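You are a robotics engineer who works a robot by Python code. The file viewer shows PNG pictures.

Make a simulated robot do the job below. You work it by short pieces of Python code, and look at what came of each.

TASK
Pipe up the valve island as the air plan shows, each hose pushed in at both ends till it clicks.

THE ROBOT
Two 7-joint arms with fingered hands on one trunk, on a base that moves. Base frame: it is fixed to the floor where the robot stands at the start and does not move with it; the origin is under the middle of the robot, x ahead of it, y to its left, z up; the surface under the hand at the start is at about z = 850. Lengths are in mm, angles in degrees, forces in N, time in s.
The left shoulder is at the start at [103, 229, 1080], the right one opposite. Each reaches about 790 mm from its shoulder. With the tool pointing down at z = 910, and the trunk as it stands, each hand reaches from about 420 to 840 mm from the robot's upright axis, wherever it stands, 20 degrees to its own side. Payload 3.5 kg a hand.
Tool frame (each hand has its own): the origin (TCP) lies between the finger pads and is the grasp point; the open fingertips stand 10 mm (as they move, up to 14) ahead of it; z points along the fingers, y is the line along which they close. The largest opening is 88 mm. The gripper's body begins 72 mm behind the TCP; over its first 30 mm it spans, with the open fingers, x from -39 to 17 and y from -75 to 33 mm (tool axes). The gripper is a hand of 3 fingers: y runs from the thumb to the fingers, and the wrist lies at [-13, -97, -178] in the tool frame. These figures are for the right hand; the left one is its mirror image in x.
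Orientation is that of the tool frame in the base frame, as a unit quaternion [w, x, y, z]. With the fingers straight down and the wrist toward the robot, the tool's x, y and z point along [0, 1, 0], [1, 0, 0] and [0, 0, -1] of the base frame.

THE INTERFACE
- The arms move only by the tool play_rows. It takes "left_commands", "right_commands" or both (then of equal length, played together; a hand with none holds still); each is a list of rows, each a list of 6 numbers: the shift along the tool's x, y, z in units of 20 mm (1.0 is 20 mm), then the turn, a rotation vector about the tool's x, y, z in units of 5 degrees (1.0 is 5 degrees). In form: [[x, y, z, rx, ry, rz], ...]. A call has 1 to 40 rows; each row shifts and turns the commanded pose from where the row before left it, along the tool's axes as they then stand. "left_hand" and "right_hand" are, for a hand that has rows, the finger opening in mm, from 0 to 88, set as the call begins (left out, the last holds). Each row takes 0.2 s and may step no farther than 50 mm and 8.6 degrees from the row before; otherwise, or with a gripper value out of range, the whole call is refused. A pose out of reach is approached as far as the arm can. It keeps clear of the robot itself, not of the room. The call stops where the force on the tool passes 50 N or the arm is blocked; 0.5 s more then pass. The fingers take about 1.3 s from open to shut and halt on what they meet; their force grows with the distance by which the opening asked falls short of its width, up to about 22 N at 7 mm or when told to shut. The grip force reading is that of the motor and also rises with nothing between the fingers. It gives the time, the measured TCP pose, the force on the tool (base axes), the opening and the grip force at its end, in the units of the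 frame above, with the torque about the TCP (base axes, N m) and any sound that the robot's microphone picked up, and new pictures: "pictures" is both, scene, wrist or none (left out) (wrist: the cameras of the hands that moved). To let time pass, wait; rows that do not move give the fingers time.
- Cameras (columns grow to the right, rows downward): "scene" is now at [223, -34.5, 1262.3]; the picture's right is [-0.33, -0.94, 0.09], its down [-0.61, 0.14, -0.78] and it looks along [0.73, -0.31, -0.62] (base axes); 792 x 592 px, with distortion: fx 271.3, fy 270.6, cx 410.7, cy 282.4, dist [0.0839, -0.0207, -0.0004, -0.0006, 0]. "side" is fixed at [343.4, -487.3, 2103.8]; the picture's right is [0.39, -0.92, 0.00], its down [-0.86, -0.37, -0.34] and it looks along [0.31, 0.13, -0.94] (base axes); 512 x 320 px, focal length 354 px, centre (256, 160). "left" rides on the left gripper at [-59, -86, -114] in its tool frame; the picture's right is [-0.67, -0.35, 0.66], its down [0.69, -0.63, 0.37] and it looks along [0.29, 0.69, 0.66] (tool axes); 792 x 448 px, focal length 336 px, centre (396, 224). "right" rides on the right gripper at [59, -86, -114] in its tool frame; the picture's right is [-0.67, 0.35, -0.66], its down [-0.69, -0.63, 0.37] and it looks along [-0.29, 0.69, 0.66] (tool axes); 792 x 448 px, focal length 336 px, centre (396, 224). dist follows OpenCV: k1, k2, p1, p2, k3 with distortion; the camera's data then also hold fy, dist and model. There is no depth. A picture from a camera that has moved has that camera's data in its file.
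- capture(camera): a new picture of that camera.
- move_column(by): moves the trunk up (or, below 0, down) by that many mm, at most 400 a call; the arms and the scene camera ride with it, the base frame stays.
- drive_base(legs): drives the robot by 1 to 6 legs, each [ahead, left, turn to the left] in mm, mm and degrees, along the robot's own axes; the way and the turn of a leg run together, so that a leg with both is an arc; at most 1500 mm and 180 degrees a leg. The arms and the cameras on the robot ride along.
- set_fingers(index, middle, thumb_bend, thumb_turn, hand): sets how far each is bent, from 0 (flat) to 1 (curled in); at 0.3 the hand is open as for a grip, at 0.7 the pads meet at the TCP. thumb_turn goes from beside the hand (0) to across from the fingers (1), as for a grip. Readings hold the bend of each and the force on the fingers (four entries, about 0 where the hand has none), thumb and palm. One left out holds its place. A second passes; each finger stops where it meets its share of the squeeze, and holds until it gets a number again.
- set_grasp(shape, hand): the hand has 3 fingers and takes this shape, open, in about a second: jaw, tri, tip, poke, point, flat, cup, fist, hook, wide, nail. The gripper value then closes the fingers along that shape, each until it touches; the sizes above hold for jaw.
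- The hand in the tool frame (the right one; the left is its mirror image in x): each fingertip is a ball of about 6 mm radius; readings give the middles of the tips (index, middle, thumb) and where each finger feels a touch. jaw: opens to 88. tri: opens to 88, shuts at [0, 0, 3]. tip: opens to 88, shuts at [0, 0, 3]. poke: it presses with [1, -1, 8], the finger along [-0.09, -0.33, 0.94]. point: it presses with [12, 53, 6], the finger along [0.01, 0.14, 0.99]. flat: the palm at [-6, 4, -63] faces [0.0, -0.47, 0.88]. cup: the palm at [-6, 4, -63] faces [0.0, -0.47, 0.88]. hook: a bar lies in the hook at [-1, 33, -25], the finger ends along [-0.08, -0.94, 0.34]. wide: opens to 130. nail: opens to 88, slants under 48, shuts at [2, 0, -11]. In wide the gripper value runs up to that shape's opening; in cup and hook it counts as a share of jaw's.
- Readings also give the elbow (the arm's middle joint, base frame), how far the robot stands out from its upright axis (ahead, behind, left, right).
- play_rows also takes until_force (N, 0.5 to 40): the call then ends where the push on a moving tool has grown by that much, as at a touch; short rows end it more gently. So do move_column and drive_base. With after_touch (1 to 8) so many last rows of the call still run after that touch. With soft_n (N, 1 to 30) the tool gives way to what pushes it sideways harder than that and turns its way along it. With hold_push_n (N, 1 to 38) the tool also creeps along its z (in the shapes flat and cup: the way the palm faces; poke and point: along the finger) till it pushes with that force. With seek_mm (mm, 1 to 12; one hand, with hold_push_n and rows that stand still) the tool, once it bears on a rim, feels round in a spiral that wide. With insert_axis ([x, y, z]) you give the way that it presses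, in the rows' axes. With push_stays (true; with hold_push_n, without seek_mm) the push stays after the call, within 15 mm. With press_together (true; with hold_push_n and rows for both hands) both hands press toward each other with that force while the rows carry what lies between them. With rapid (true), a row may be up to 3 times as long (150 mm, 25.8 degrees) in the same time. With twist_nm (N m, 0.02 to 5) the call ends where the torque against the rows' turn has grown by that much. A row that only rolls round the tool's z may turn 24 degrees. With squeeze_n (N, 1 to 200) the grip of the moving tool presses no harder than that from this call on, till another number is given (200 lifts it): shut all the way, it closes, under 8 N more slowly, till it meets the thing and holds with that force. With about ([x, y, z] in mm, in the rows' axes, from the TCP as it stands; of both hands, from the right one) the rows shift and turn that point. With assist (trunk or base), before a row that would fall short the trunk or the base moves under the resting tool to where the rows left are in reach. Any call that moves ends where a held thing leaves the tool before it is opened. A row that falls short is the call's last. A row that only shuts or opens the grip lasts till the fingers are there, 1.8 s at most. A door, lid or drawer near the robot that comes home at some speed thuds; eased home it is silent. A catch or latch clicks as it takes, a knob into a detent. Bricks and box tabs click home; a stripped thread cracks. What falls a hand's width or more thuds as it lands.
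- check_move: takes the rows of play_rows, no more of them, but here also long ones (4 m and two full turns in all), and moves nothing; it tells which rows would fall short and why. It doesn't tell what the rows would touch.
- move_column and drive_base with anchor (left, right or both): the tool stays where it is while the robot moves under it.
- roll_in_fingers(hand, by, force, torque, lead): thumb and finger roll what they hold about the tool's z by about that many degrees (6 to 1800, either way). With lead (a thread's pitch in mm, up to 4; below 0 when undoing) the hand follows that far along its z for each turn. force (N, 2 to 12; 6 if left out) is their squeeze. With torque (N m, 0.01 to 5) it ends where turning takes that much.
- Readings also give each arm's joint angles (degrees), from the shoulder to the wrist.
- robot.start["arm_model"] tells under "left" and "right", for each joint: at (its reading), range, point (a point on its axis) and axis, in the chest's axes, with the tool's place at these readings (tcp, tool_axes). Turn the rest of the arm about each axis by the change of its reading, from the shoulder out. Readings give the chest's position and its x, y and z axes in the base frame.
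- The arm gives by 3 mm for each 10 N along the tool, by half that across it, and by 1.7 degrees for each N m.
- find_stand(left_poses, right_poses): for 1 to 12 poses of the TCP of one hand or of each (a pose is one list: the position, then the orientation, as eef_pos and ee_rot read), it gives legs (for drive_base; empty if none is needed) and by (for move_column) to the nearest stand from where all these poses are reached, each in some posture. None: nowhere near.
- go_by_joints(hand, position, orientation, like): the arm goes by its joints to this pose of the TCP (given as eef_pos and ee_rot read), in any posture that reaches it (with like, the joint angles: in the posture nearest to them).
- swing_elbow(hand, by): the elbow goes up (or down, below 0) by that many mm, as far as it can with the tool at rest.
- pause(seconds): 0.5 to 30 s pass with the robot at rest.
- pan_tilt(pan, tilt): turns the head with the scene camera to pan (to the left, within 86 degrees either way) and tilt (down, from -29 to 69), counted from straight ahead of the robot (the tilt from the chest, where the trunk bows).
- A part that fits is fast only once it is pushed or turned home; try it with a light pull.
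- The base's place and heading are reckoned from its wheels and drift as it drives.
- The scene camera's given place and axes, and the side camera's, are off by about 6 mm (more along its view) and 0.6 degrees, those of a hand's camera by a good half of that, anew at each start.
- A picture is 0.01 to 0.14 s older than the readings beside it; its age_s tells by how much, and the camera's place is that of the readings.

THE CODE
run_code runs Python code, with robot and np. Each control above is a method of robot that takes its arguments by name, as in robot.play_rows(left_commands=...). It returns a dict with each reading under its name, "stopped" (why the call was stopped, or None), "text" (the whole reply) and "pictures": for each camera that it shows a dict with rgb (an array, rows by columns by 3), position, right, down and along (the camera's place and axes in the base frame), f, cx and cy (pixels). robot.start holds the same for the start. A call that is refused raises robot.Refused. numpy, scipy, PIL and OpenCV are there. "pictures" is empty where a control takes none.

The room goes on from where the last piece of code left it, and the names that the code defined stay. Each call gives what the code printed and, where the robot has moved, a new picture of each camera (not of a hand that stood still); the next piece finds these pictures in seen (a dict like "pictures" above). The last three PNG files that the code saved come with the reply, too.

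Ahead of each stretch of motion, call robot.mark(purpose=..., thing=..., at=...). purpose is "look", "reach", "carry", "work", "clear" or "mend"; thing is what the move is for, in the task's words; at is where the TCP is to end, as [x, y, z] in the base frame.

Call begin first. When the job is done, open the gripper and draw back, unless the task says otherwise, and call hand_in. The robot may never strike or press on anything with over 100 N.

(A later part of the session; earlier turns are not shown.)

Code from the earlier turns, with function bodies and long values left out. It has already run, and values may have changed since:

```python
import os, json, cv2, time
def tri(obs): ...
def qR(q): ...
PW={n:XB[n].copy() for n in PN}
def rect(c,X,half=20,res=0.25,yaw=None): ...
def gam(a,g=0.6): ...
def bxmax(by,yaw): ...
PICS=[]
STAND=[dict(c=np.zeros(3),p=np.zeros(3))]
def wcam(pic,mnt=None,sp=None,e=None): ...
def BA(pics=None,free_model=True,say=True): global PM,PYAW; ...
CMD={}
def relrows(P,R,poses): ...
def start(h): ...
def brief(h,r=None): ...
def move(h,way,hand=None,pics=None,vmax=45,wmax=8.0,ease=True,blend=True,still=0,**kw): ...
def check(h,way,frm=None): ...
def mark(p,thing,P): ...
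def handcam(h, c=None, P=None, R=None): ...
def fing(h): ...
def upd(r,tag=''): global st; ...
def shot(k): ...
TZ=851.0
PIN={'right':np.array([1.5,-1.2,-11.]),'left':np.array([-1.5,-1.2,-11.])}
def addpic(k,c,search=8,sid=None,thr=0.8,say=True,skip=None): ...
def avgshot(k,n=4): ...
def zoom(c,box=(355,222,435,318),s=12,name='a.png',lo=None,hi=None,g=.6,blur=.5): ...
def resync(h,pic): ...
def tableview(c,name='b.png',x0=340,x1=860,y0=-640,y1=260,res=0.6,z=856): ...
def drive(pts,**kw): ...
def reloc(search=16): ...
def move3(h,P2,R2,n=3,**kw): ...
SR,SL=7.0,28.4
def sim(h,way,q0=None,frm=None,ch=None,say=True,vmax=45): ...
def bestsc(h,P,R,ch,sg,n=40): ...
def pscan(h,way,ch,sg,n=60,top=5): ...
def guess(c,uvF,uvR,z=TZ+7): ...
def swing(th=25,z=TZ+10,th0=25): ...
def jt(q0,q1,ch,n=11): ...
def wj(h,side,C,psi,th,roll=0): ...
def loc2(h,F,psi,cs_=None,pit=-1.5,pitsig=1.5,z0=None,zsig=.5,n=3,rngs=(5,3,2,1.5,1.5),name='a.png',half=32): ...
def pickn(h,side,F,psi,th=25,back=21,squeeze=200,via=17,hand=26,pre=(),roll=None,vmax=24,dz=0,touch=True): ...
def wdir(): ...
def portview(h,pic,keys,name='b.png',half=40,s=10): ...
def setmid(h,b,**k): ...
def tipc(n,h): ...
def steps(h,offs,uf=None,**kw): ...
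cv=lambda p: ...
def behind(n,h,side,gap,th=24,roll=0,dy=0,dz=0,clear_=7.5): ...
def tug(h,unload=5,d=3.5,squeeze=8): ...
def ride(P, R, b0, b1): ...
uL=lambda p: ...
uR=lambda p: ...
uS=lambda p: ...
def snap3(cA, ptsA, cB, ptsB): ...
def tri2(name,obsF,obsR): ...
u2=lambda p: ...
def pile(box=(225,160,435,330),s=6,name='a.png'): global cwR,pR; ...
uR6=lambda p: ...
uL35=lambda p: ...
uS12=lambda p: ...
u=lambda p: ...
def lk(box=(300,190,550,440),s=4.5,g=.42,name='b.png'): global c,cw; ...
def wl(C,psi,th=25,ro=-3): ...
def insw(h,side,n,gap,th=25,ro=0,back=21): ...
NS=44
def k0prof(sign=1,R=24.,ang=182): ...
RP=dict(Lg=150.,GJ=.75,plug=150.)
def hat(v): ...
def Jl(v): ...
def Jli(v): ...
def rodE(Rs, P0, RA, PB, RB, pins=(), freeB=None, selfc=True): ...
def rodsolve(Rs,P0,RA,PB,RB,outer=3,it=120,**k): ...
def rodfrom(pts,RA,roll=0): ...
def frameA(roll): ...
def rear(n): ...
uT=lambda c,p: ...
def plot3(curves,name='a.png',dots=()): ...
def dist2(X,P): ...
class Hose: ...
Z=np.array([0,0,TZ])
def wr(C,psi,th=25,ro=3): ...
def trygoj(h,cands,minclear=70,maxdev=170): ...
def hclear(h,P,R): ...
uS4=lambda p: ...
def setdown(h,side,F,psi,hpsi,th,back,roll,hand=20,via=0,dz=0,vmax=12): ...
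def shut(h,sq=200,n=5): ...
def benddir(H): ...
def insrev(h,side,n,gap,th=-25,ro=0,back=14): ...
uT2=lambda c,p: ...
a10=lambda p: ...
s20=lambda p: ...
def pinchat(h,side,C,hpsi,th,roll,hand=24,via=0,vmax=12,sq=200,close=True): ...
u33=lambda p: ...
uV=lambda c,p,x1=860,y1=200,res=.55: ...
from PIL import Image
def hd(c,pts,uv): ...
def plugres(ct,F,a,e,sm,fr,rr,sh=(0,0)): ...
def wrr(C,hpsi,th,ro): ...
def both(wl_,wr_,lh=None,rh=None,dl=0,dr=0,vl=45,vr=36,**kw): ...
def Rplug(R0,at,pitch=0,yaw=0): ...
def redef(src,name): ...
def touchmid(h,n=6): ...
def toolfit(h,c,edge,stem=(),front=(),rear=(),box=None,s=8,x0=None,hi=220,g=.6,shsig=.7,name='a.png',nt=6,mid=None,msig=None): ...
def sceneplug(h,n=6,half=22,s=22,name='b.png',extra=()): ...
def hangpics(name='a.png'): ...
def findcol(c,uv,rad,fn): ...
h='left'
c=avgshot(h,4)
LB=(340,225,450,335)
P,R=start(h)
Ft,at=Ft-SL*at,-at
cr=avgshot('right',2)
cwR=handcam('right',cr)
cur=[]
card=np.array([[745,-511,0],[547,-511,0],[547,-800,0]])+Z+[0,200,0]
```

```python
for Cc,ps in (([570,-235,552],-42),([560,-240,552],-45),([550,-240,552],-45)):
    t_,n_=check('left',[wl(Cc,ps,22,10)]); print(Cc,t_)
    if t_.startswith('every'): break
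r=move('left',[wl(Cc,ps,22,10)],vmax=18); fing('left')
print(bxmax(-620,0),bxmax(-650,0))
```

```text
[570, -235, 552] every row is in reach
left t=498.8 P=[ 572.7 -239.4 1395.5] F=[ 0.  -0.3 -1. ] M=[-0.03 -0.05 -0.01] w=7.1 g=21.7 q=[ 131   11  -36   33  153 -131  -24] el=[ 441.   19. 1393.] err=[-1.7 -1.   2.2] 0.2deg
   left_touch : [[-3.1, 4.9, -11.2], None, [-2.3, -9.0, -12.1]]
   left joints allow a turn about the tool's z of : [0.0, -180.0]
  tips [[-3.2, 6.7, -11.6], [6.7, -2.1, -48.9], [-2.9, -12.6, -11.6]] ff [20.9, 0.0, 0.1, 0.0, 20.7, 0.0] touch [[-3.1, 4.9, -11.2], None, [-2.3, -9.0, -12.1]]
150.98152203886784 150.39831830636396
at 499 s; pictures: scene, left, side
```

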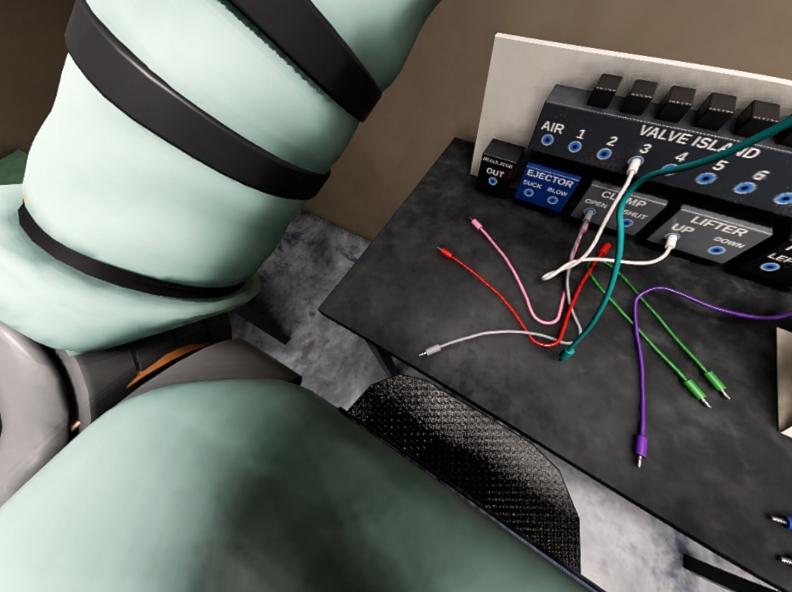

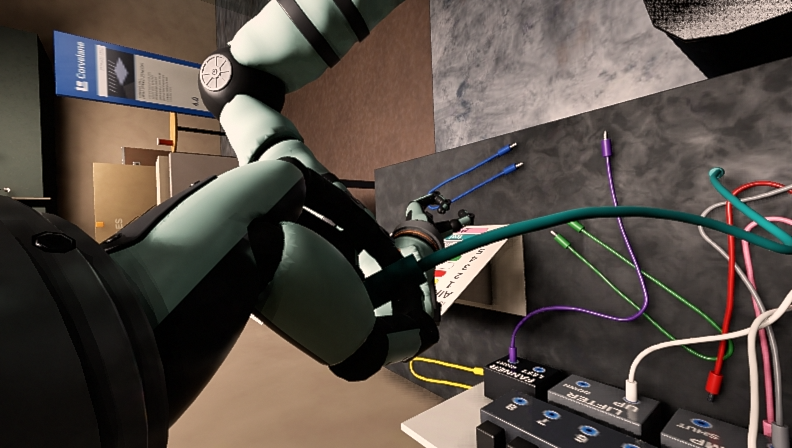

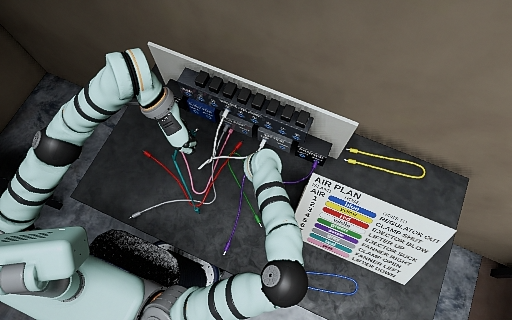

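```python
cs=shot('scene'); cwS=wcam(addpic('scene',cs,say=False)); cl=shot('left'); cwL=handcam('left',cl); cd=shot('side'); cwD=wcam(addpic('side',cd,say=False))
X,e=tri([(cwS,np.array([570,349.5])),(cwL,np.array([717,173.])),(cwD,np.array([195.5,207.]))]); print((X-Z).round(),e)
im=np.hstack([cv2.resize(gam(cs['rgb'][310:390,530:610],.8),None,fx=6,fy=6,interpolation=cv2.INTER_CUBIC),cv2.resize(gam(cl['rgb'][135:215,680:760],.8),None,fx=6,fy=6,interpolation=cv2.INTER_CUBIC),cv2.resize(gam(cd['rgb'][187:227,175:215],.8),None,fx=12,fy=12,interpolation=cv2.INTER_CUBIC)])
Image.fromarray(im).save('a.png')
```

```text
[ 497. -200.   72.] [array([ 0.4, -1.3]), array([1.4, 0.1]), array([0.1, 0.8])]
at 502 s; pictures: a.png
```

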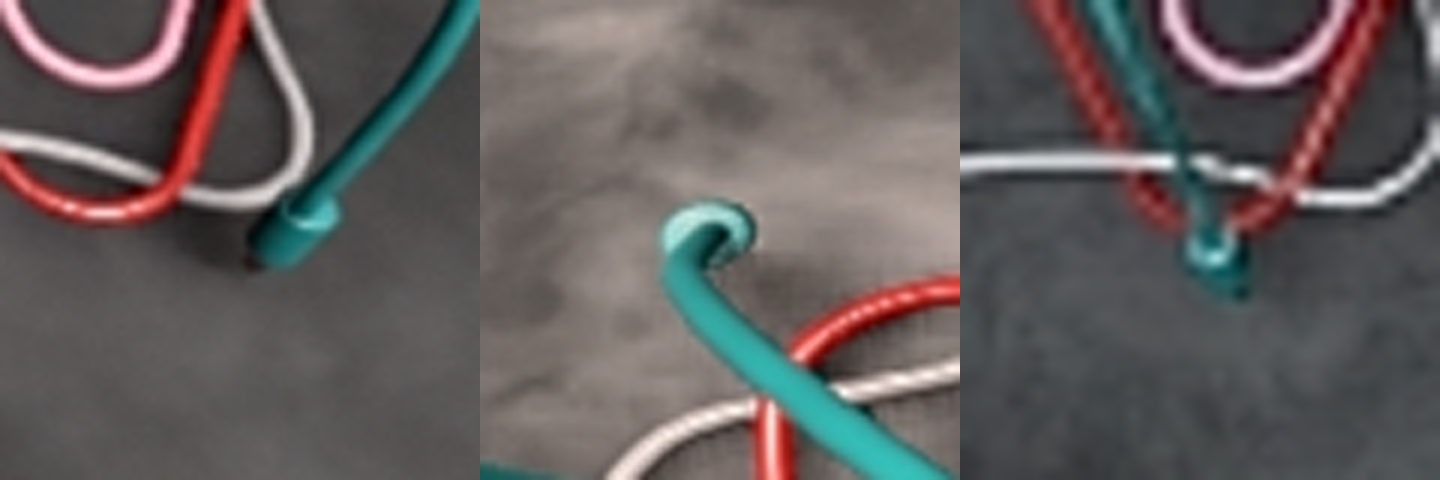

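```python
mark('carry','teal hose',insw('left',-1,'LEFT',10,22,0)[0])
r=drive([(148,-662,0)]); cwS=reloc(); brief('left'); fing('left')
```

```text
legs [[-11.5, -559.7, -0.1]]
scene 7 ports; offset [-0.  -1.7 -1.2] spread [0.  0.7 0.5] ncc 0.93 
rms 0.11 panel [ 827.05   -1.04 1027.82  902.8 ] +- [0. 0. 0. 0.] pitch -49.97 stand [-4.91  6.61 -0.86] +- [2.24 2.41 0.21]
base [ 147.8 -665.4   -0.2]
left t=505.7 P=[ 561.3 -803.9 1394.6] F=[-0.4  0.6 -0.4] M=[-0.01 -0.02 -0.02] w=7.1 g=22.3 q=[ 131   11  -36   33  153 -131  -24] el=[ 430. -547. 1392.]
  tips [[-3.2, 6.7, -11.6], [6.7, -2.1, -48.9], [-2.9, -12.6, -11.6]] ff [20.9, 0.2, 0.1, 0.1, 20.7, 0.0] touch [[-4.0, 5.8, -11.4], None, [-2.3, -9.0, -12.1]]
at 506 s; pictures: scene, right, left, side
```

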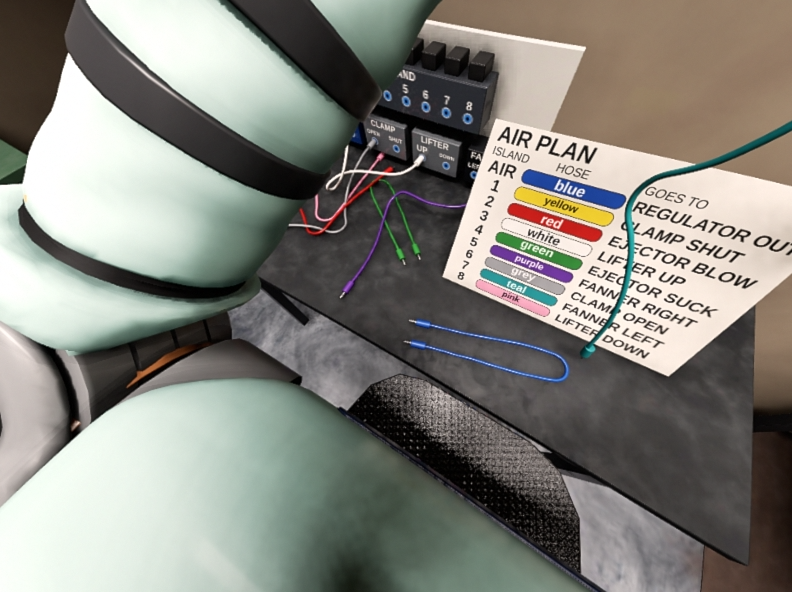

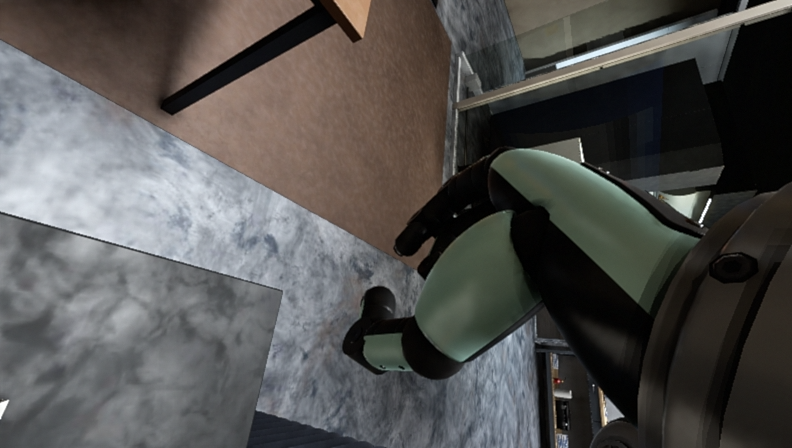

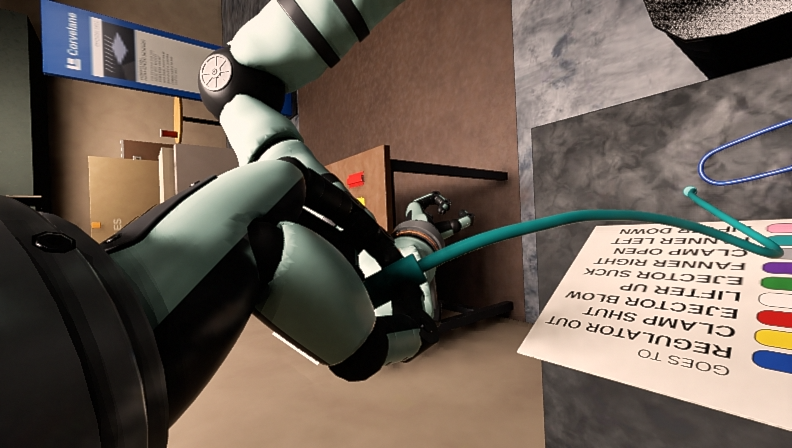

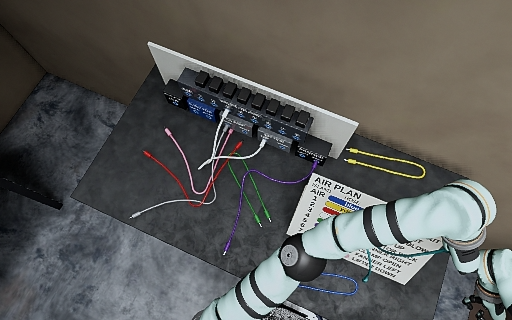

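```python
ims=[]
for i in range(4):
    cs=shot('scene'); cl=shot('left')
    ims.append(np.vstack([cv2.resize(gam(cs['rgb'][305:385,535:615],.8),None,fx=5,fy=5,interpolation=cv2.INTER_CUBIC),cv2.resize(gam(cl['rgb'][150:230,660:740],.8),None,fx=5,fy=5,interpolation=cv2.INTER_CUBIC)]))
Image.fromarray(np.hstack(ims)).save('a.png')
cwS=wcam(addpic('scene',cs,say=False)); cwL=handcam('left',cl)
```

```text
at 510 s; pictures: a.png
```

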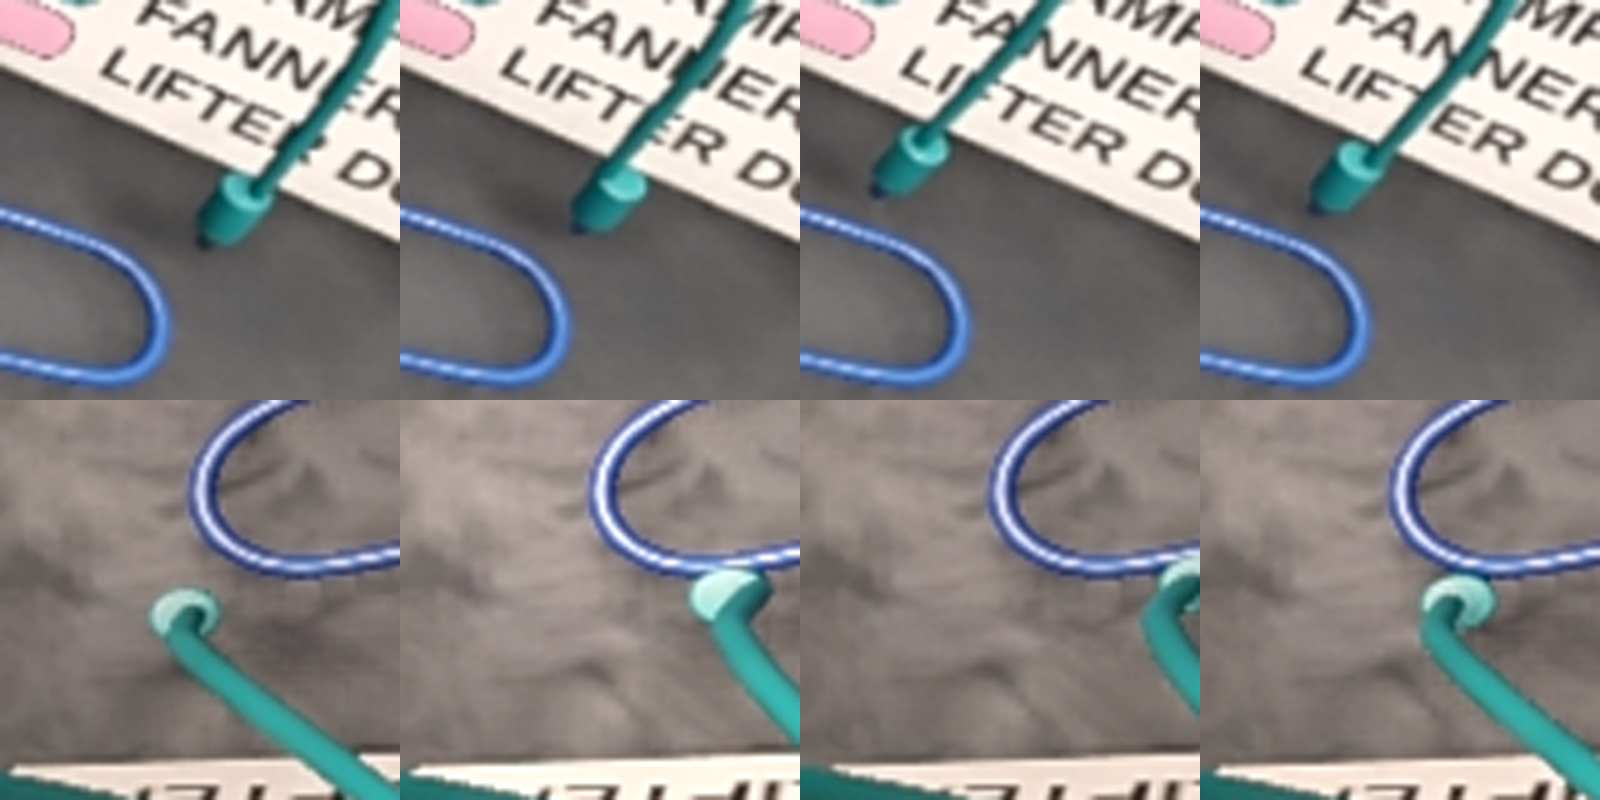

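```python
X,e=tri([(cwS,np.array([571,338.])),(cwL,np.array([717,189.]))]); print((X-Z).round(),e)
P,R=start('left'); print((P+R@PIN['left']-Z).round())
wL=[wl([574,-800,515],-44,22,10),wl([578,-745,440],-48,22,8),wl([582,-650,355],-50,22,6),wl([600,-535,275],-40,22,4),wl([655,-450,160],-15,23,0),wl([683,-440,45],0,24,0)]
print(check('left',wL)); q,_=sim('left',wL)
for w_ in wL: print(hclear('left',*w_))
w2=[wl([685,-440,8],0,24,0),insw('left',-1,'LEFT',40,24,0),insw('left',-1,'LEFT',-16,24,0)]; sim('left',w2,q0=q,frm=wL[-1]); print(hclear('left',*w2[0]))
```

```text
[ 506. -765.   67.] [array([1.4, 0.9]), array([2.5, 0.3])]
[ 557. -801.  553.]
('every row is in reach', 16)
0 q [ 123    8  -26   39  143 -133  -23] minscore 19 lim 19 arm 286 hand 288 body 91
1 q [ 101   14  -22   68  145 -137  -14] minscore 19 lim 19 arm 188 hand 215 body 123
2 q [  84   32  -30   90  149 -125  -26] minscore 15 lim 15 arm 166 hand 139 body 209
3 q [  66   50  -28  100  146 -114  -38] minscore 15 lim 15 arm 170 hand 75 body 236
4 q [  42   38   -5   95  120 -118  -38] minscore 25 lim 25 arm 122 hand 23 body 252
5 q [ 33  35 -11  89  96 -90 -52] minscore 50 lim 50 arm 85 hand 25 body 213
[343. 358. 339. 330. 319. 299. 288. 391.]
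[266. 282. 265. 259. 251. 235. 215. 312.]
[184. 199. 183. 183. 181. 172. 139. 225.]
[151. 146. 109. 112. 116. 112.  75. 158.]
[161. 148.  84.  65.  37.  23.  81. 139.]
[134. 129.  85.  73.  54.  70. 111. 120.]
0 q [ 33  39 -19  84  96 -78 -59] minscore 60 lim 60 arm 93 hand 22 body 232
1 q [ 52  44 -38  70 109 -69 -63] minscore 50 lim 50 arm 126 hand 44 body 260
2 q [ 67  39 -55  44 127 -65 -80] minscore 24 lim 24 arm 95 hand 16 body 263
[133. 130.  91.  84.  69.  88. 124. 118.]
at 512 s; pictures: scene, side
```

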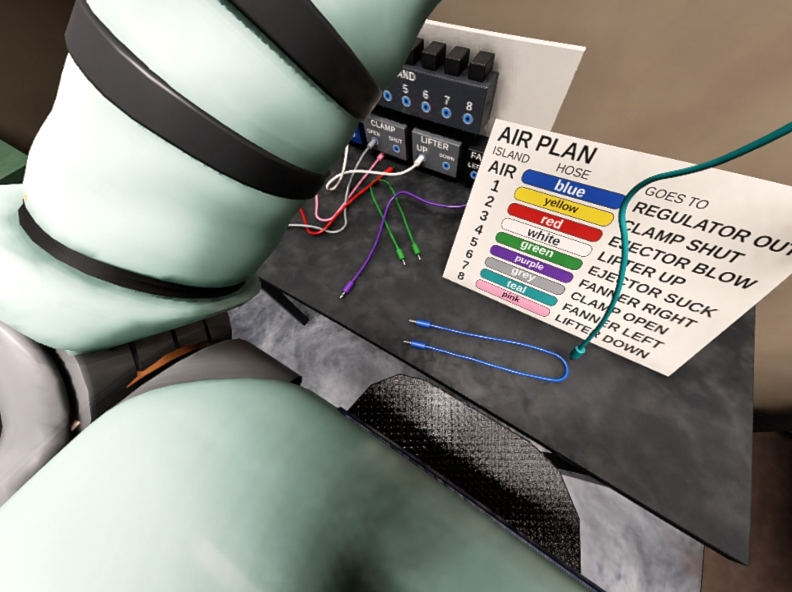

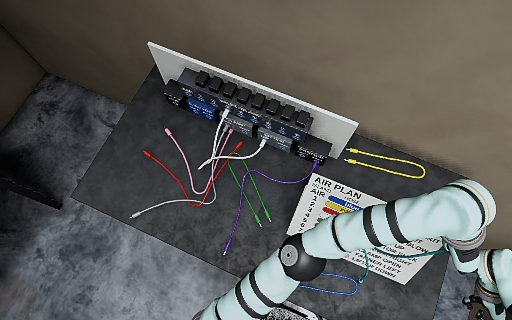

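```python
wL[0]=wl([570,-800,515],-44,22,10)
r=move('left',wL[:4],vmax=32); fing('left')
```

```text
left t=517.4 P=[ 602.9 -539.3 1116.4] F=[-0.4 -0.4 -0.1] M=[ 0.01 -0.02  0.  ] w=6.6 g=22.0 q=[  64   47  -24  101  146 -119  -33] el=[ 452. -265. 1135.] err=[-1.  -0.3  0.1] 0.3deg
   left_touch : [[-2.7, 5.1, -10.8], None, [-3.1, -7.7, -10.7]]
   left joints allow a turn about the tool's z of : [190.0, -160.0]
  tips [[-2.9, 7.9, -11.8], [6.7, -2.1, -48.9], [-2.3, -11.8, -11.5]] ff [20.1, 0.0, 0.0, 0.0, 20.1, 0.0] touch [[-2.7, 5.1, -10.8], None, [-3.1, -7.7, -10.7]]
at 518 s; pictures: scene, left, side
```

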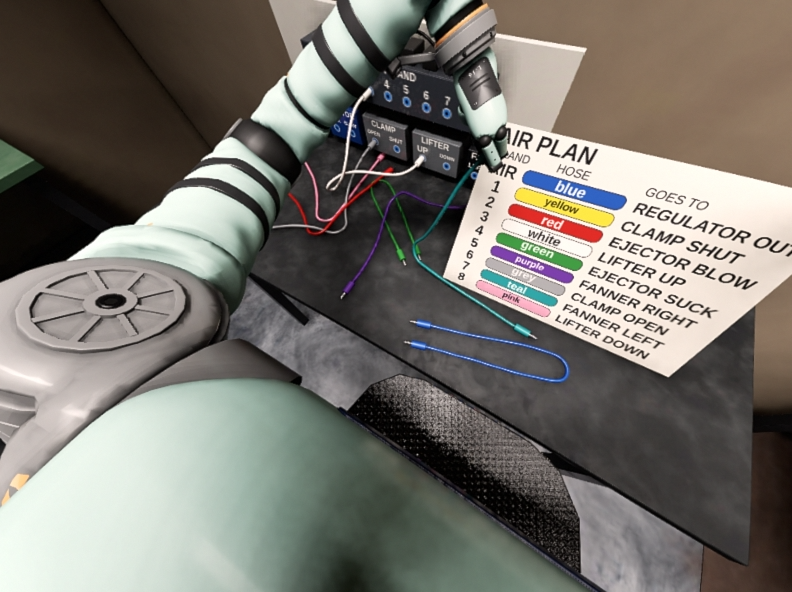

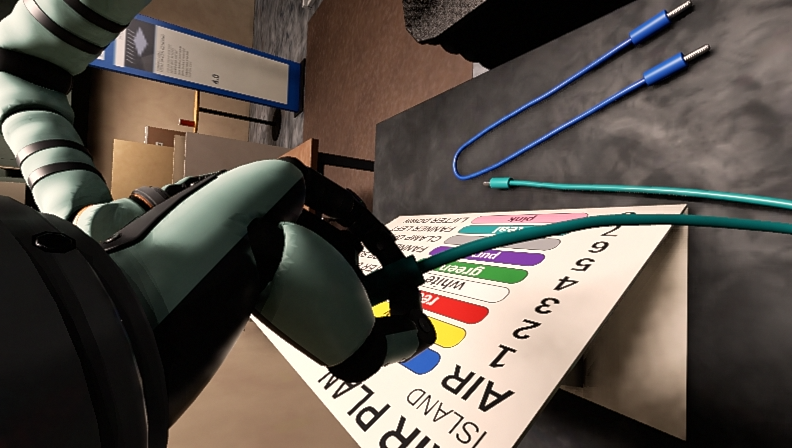

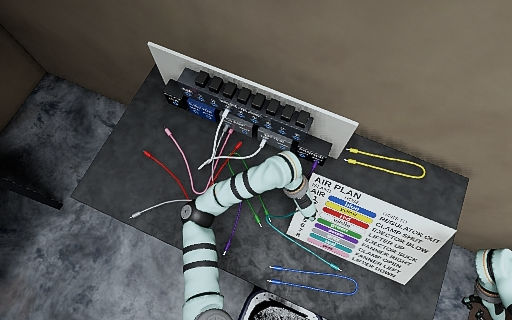

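```python
wL=[wl([655,-455,175],-18,26,0),wl([728,-442,70],0,38,0),wl([742,-442,28],0,42,0)]
print(check('left',wL)); 
for w_ in wL: print(hclear('left',*w_))
r=move('left',wL,vmax=30); fing('left')
c=avgshot(h,3); zoom(c,LB,10,'a.png',hi=110,g=.55)
```

```text
('every row is in reach', 8)
[162. 149.  85.  66.  40.  24.  76. 142.]
[131. 128.  86.  79.  66.  86.  98. 118.]
[136. 134.  98.  99.  93.  86.  86. 116.]
left t=520.4 P=[ 751.  -442.8  872.3] F=[-0.2  0.9  0.1] M=[0.02 0.01 0.03] w=6.9 g=22.3 q=[ 32  22   2  82  81 -80 -78] el=[ 358. -333.  955.] err=[0.5 0.4 0.5] 0.2deg
   left_touch : [[-2.8, 5.0, -10.6], None, [-1.7, -9.4, -11.8]]
   left joints allow a turn about the tool's z of : [270.0, -70.0]
  tips [[-2.9, 7.9, -11.8], [6.7, -2.1, -48.9], [-2.3, -11.8, -11.5]] ff [19.0, 0.0, 0.0, 0.0, 18.9, 0.1] touch [[-2.8, 5.0, -10.6], None, [-1.7, -9.4, -11.8]]
at 521 s; pictures: scene, left, side, a.png
```

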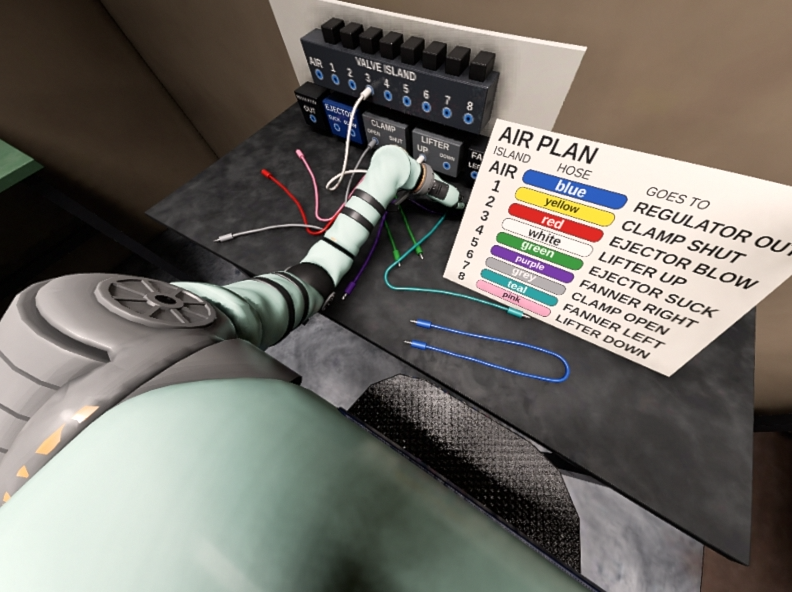

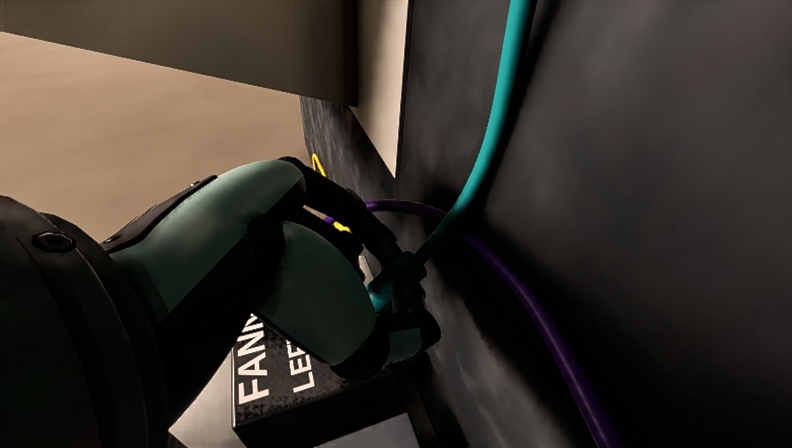

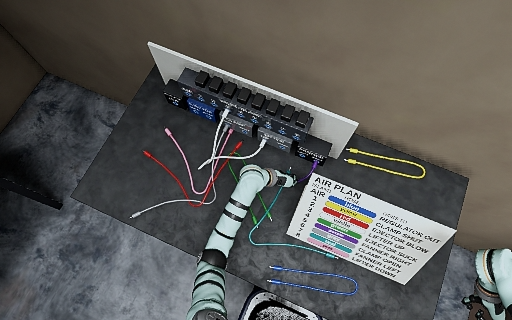

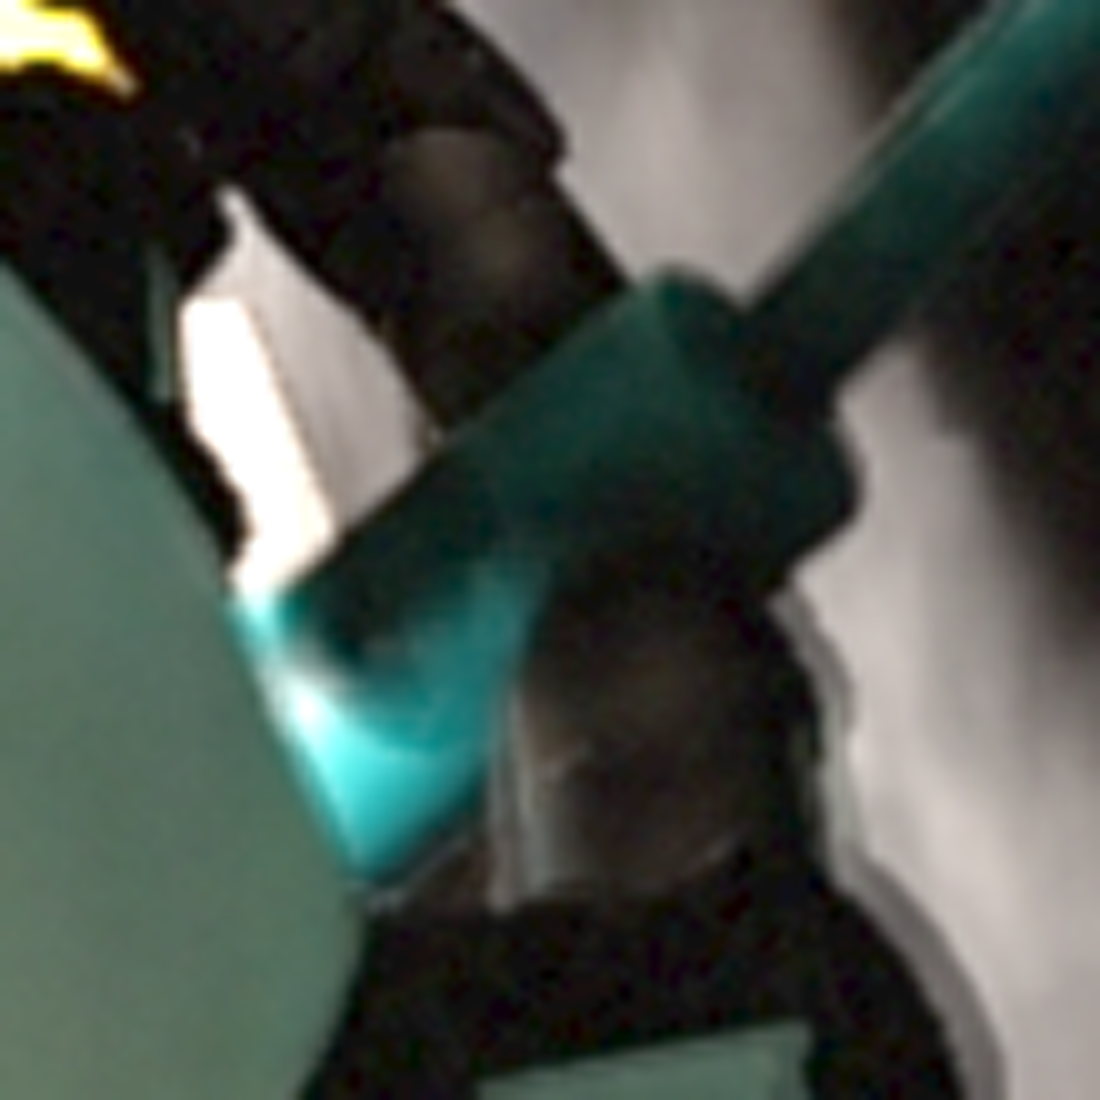

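```python
P,R=start(h)
rows=relrows(P,R,[(P-[0,0,4],R),(P-[0,0,8],R)])+[[0]*6]*2
r=upd(robot.play_rows(left_commands=rows,left_hand=0,squeeze_n=4)); CMD[h]=(P-[0,0,8],R); brief(h,r); fing(h)
c=avgshot(h,3); zoom(c,LB,10,'a.png',hi=110,g=.55)
```

```text
left t=522.8 P=[ 749.1 -442.6  864.4] F=[0.2 0.7 0.2] M=[0.03 0.05 0.  ] w=5.7 g=3.0 q=[ 31  21   1  81  80 -79 -80] el=[ 356. -333.  952.] err=[-1.4  0.6  0.6] 0.2deg
   left_mean force : [0.12, 0.24, 0.01]
   left_touch : [[-3.1, 4.2, -11.2], None, [-1.6, -8.8, -10.1]]
   right_mean force : [0.24, 0.4, 0.01]
   left joints allow a turn about the tool's z of : [270.0, -70.0]
  tips [[-2.6, 7.3, -10.3], [7.0, -2.7, -47.6], [-3.1, -11.8, -11.5]] ff [2.4, 0.0, 0.0, 0.0, 3.1, 0.1] touch [[-3.1, 4.2, -11.2], None, [-1.6, -8.8, -10.1]]
at 523 s; pictures: scene, left, side, a.png
```

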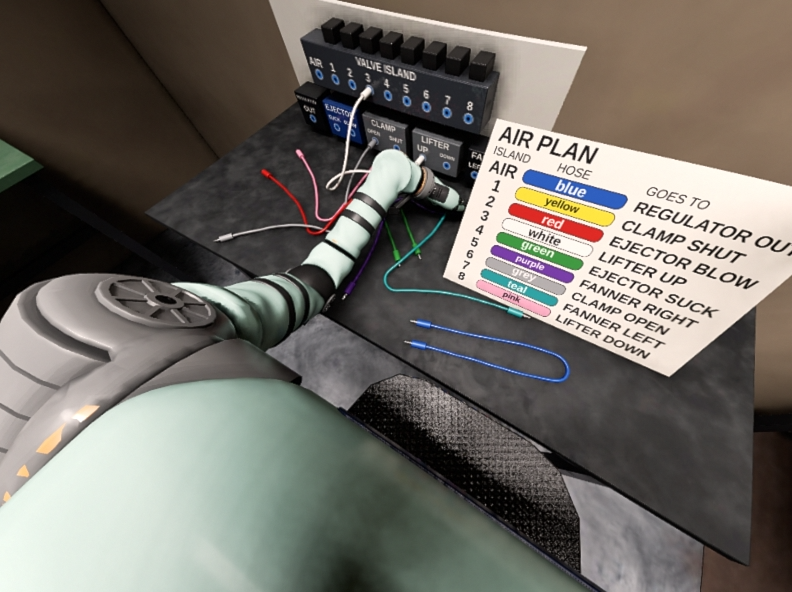

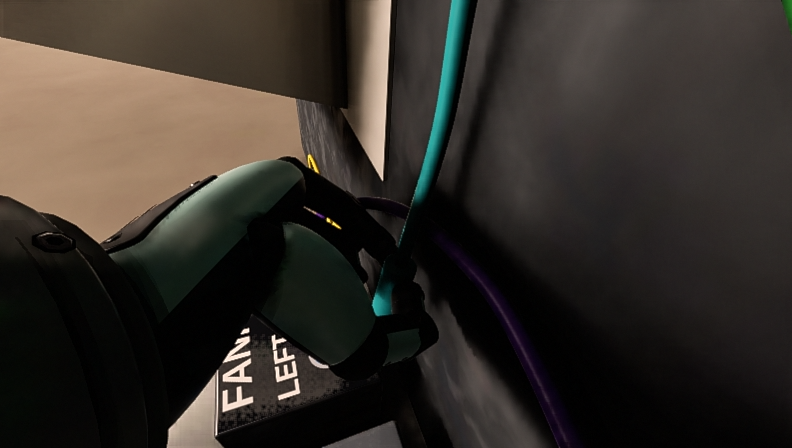

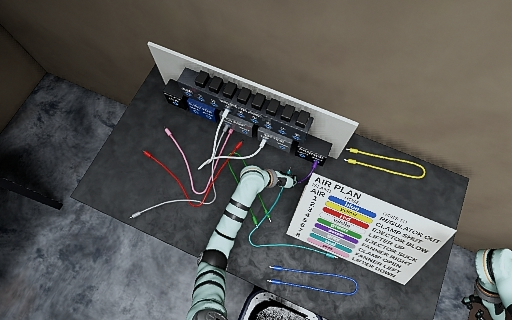

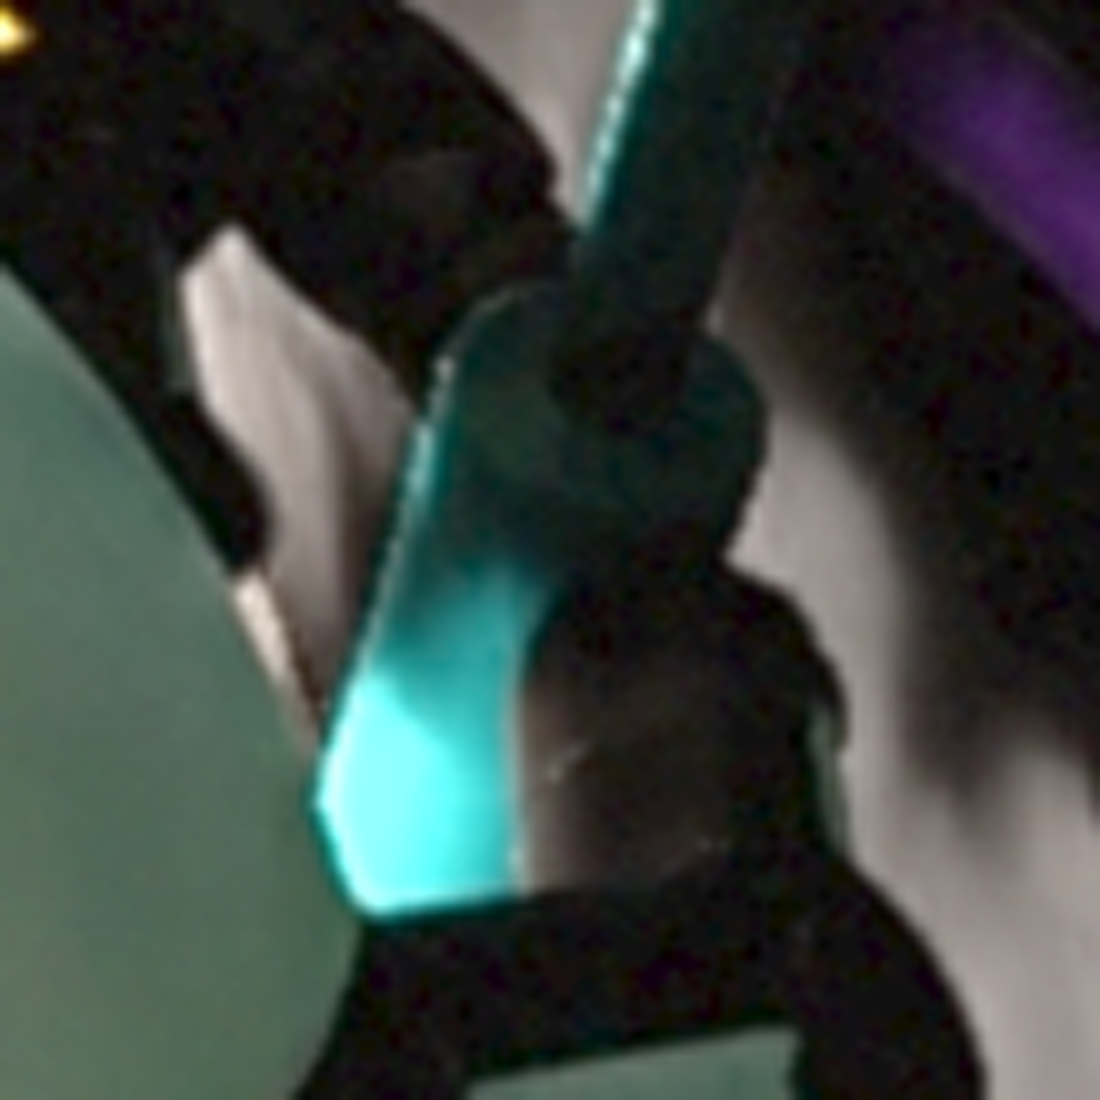

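```python
P,R=start(h); Pp=P+R@PIN[h]-Z
r=move3(h,*wl(Pp,0,27,0),n=2)
r=shut(h,200,3)
r=move(h,[insw(h,-1,'LEFT',22,25,0,back=18)],vmax=18); fing(h)
c=avgshot(h,6); pic=addpic(h,c,search=10); BA([p for p in PICS if p['s']==len(STAND)-1],free_model=False); resync(h,pic)
zoom(c,LB,10,'a.png',hi=110,g=.55)
```

```text
left t=523.7 P=[ 749.3 -443.   861.6] F=[ 0.  -0.2  0. ] M=[ 0.   -0.05  0.  ] w=5.2 g=2.9 q=[ 39  24  -2  71  87 -91 -66] el=[ 393. -328.  981.] err=[ 1.   0.2 -0.3] 0.2deg
   left_touch : [[-2.5, 4.5, -11.6], None, [-1.8, -9.3, -12.7]]
   left joints allow a turn about the tool's z of : [250.0, -80.0]
left t=524.6 P=[ 749.  -442.8  862. ] F=[ 0.4  0.  -0.3] M=[ 0.   -0.02  0.  ] w=3.7 g=9.4 q=[ 39  24  -2  71  87 -91 -66] el=[ 393. -328.  981.] err=[0.7 0.4 0.1] 0.1deg
   left_mean force : [-0.06, -0.02, 0.43]
   left_touch : [[-2.1, 3.5, -11.1], None, [-1.4, -8.8, -11.5]]
   right_mean force : [-0.16, -0.05, -0.07]
   left joints allow a turn about the tool's z of : [250.0, -80.0]
  tips [[-2.8, 6.0, -9.7], [6.8, -1.8, -47.9], [-2.3, -10.1, -11.9]] ff [9.7, 0.1, 0.1, 0.0, 9.0, 0.1] touch [[-2.1, 3.5, -11.1], None, [-1.4, -8.8, -11.5]]
left t=525.8 P=[ 774.  -463.1  892.7] F=[ 0.4  0.3 -1.2] M=[-0.02 -0.02  0.02] w=3.5 g=9.9 q=[ 47  24  -4  65  89 -94 -63] el=[ 426. -343. 1010.] err=[ 0.8  0.3 -0.8] 0.2deg
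   left_touch : [[-2.9, 4.0, -11.0], None, [-2.2, -8.9, -11.9]]
   left joints allow a turn about the tool's z of : [180.0, -100.0]
  tips [[-2.8, 6.0, -9.7], [6.7, -2.3, -49.0], [-2.3, -10.1, -11.9]] ff [9.4, 0.0, 0.1, 0.0, 8.9, 0.1] touch [[-2.9, 4.0, -11.0], None, [-2.2, -8.9, -11.9]]
left no ports
rms 0.1 panel [ 827.05   -1.04 1027.82  902.8 ] +- [0. 0. 0. 0.] pitch -49.97 stand [-4.93  6.7  -0.87] +- [1.59 1.71 0.15]
at 526 s; pictures: scene, left, side, a.png
```

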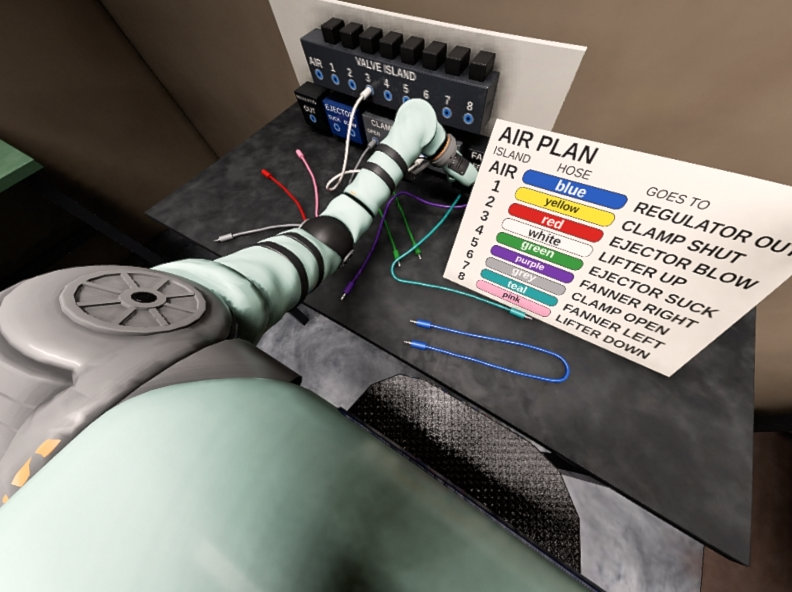

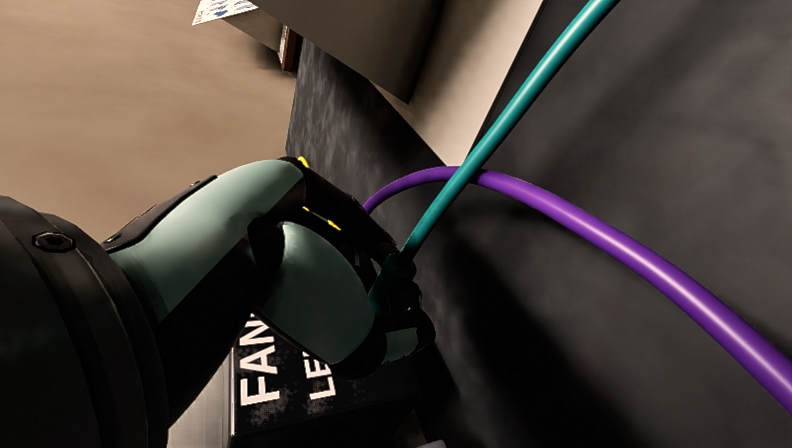

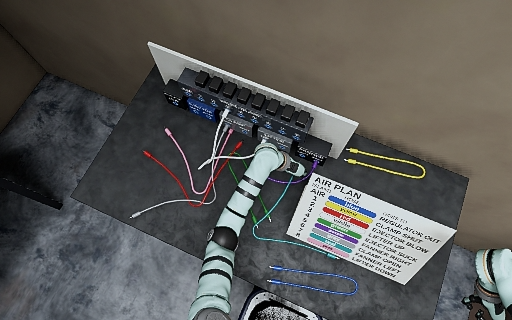

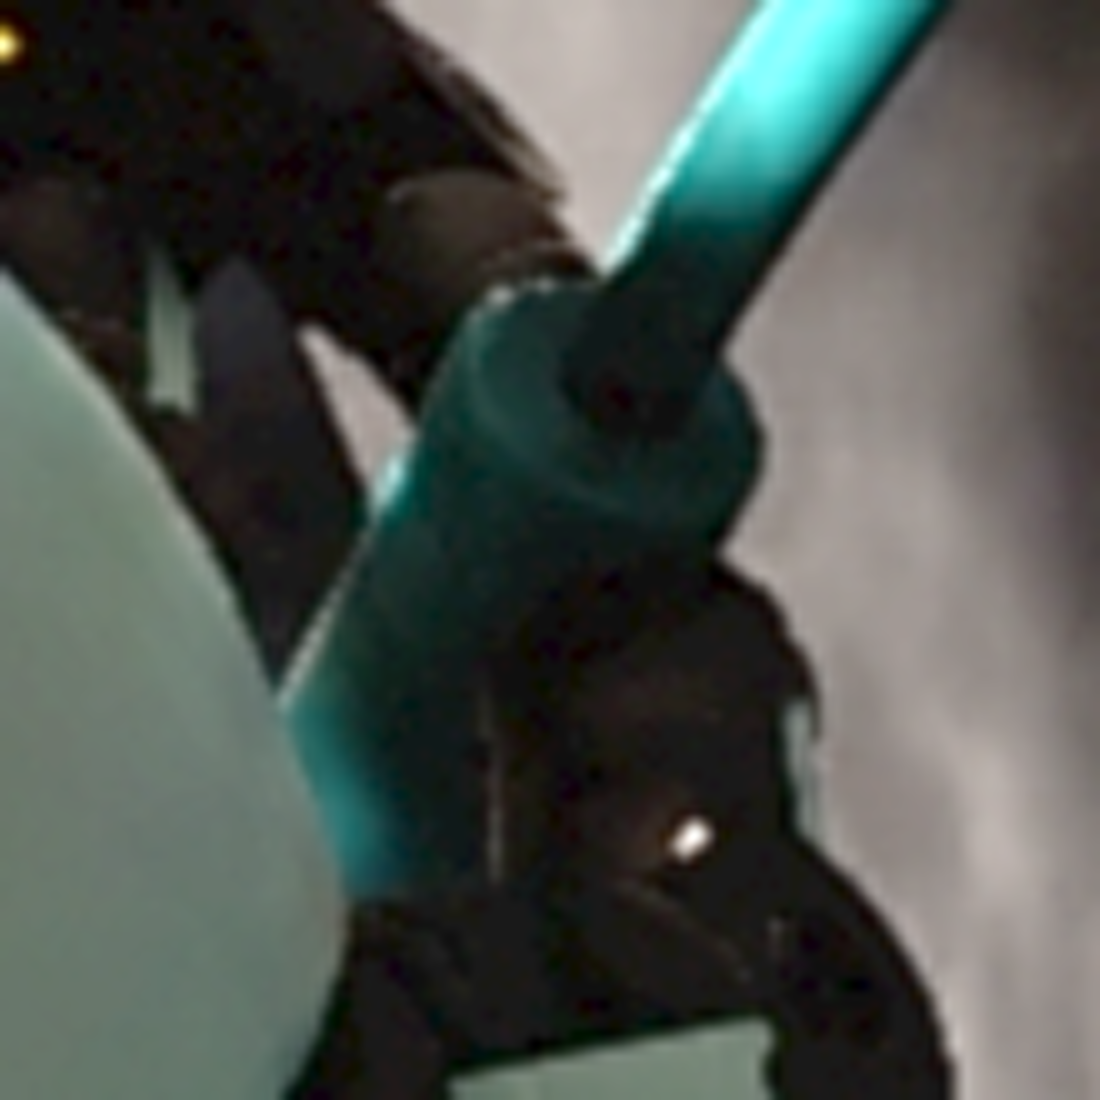

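```python
cand=[]
for i,p in enumerate(PICS):
    if p['k'] in ('left','right') and 'LEFT' in p['obs']:
        cw=wcam(p); d=PW['LEFT']-cw['position']; cand.append((i,p['k'],len(p['obs']),np.linalg.norm(d).round(),(d/np.linalg.norm(d)).round(2)))
for x in cand: print(x)
Xc=PW['LEFT']+[0,0,12]
ims=[gam(rect(wcam(PICS[i]),Xc,45,.2),.7) for i,*_ in sorted(cand,key=lambda x:x[3])[:3]]+[gam(rect(wcam(pic),Xc,45,.2),.7)]
Image.fromarray(np.hstack(ims)).save('b.png')
```

```text
(1, 'right', 17, np.float64(748.0), array([ 0.66, -0.2 , -0.72]))
(5, 'left', 16, np.float64(879.0), array([ 0.5 , -0.49, -0.71]))
(6, 'right', 18, np.float64(846.0), array([ 0.58, -0.18, -0.79]))
(27, 'left', 5, np.float64(720.0), array([ 0.49,  0.06, -0.87]))
(28, 'left', 4, np.float64(281.0), array([ 0.57, -0.78, -0.23]))
(30, 'left', 5, np.float64(248.0), array([ 0.69, -0.66, -0.3 ]))
(31, 'left', 5, np.float64(260.0), array([ 0.63, -0.7 , -0.33]))
(32, 'left', 5, np.float64(251.0), array([ 0.63, -0.7 , -0.33]))
(40, 'left', 2, np.float64(251.0), array([ 0.64, -0.71, -0.29]))
(41, 'left', 2, np.float64(241.0), array([ 0.68, -0.69, -0.24]))
(42, 'left', 3, np.float64(239.0), array([ 0.65, -0.71, -0.26]))
(43, 'left', 2, np.float64(232.0), array([ 0.64, -0.73, -0.26]))
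(44, 'left', 2, np.float64(232.0), array([ 0.63, -0.73, -0.25]))
(46, 'left', 3, np.float64(260.0), array([ 0.42, -0.84, -0.34]))
(61, 'left', 1, np.float64(162.0), array([ 0.88, -0.15, -0.46]))
(66, 'left', 1, np.float64(160.0), array([ 0.87, -0.17, -0.46]))
(67, 'left', 1, np.float64(160.0), array([ 0.87, -0.17, -0.46]))
(68, 'left', 1, np.float64(160.0), array([ 0.86, -0.18, -0.47]))
(69, 'left', 1, np.float64(154.0), array([ 0.87, -0.19, -0.46]))
(70, 'left', 1, np.float64(144.0), array([ 0.82, -0.18, -0.54]))
(71, 'left', 1, np.float64(141.0), array([ 0.84, -0.25, -0.48]))
(72, 'left', 1, np.float64(139.0), array([ 0.83, -0.25, -0.5 ]))
(73, 'left', 1, np.float64(125.0), array([ 0.82, -0.27, -0.5 ]))
(74, 'left', 1, np.float64(155.0), array([ 0.84, -0.23, -0.49]))
(77, 'left', 8, np.float64(647.0), array([ 0.33, -0.91, -0.24]))
at 526 s; pictures: b.png
```

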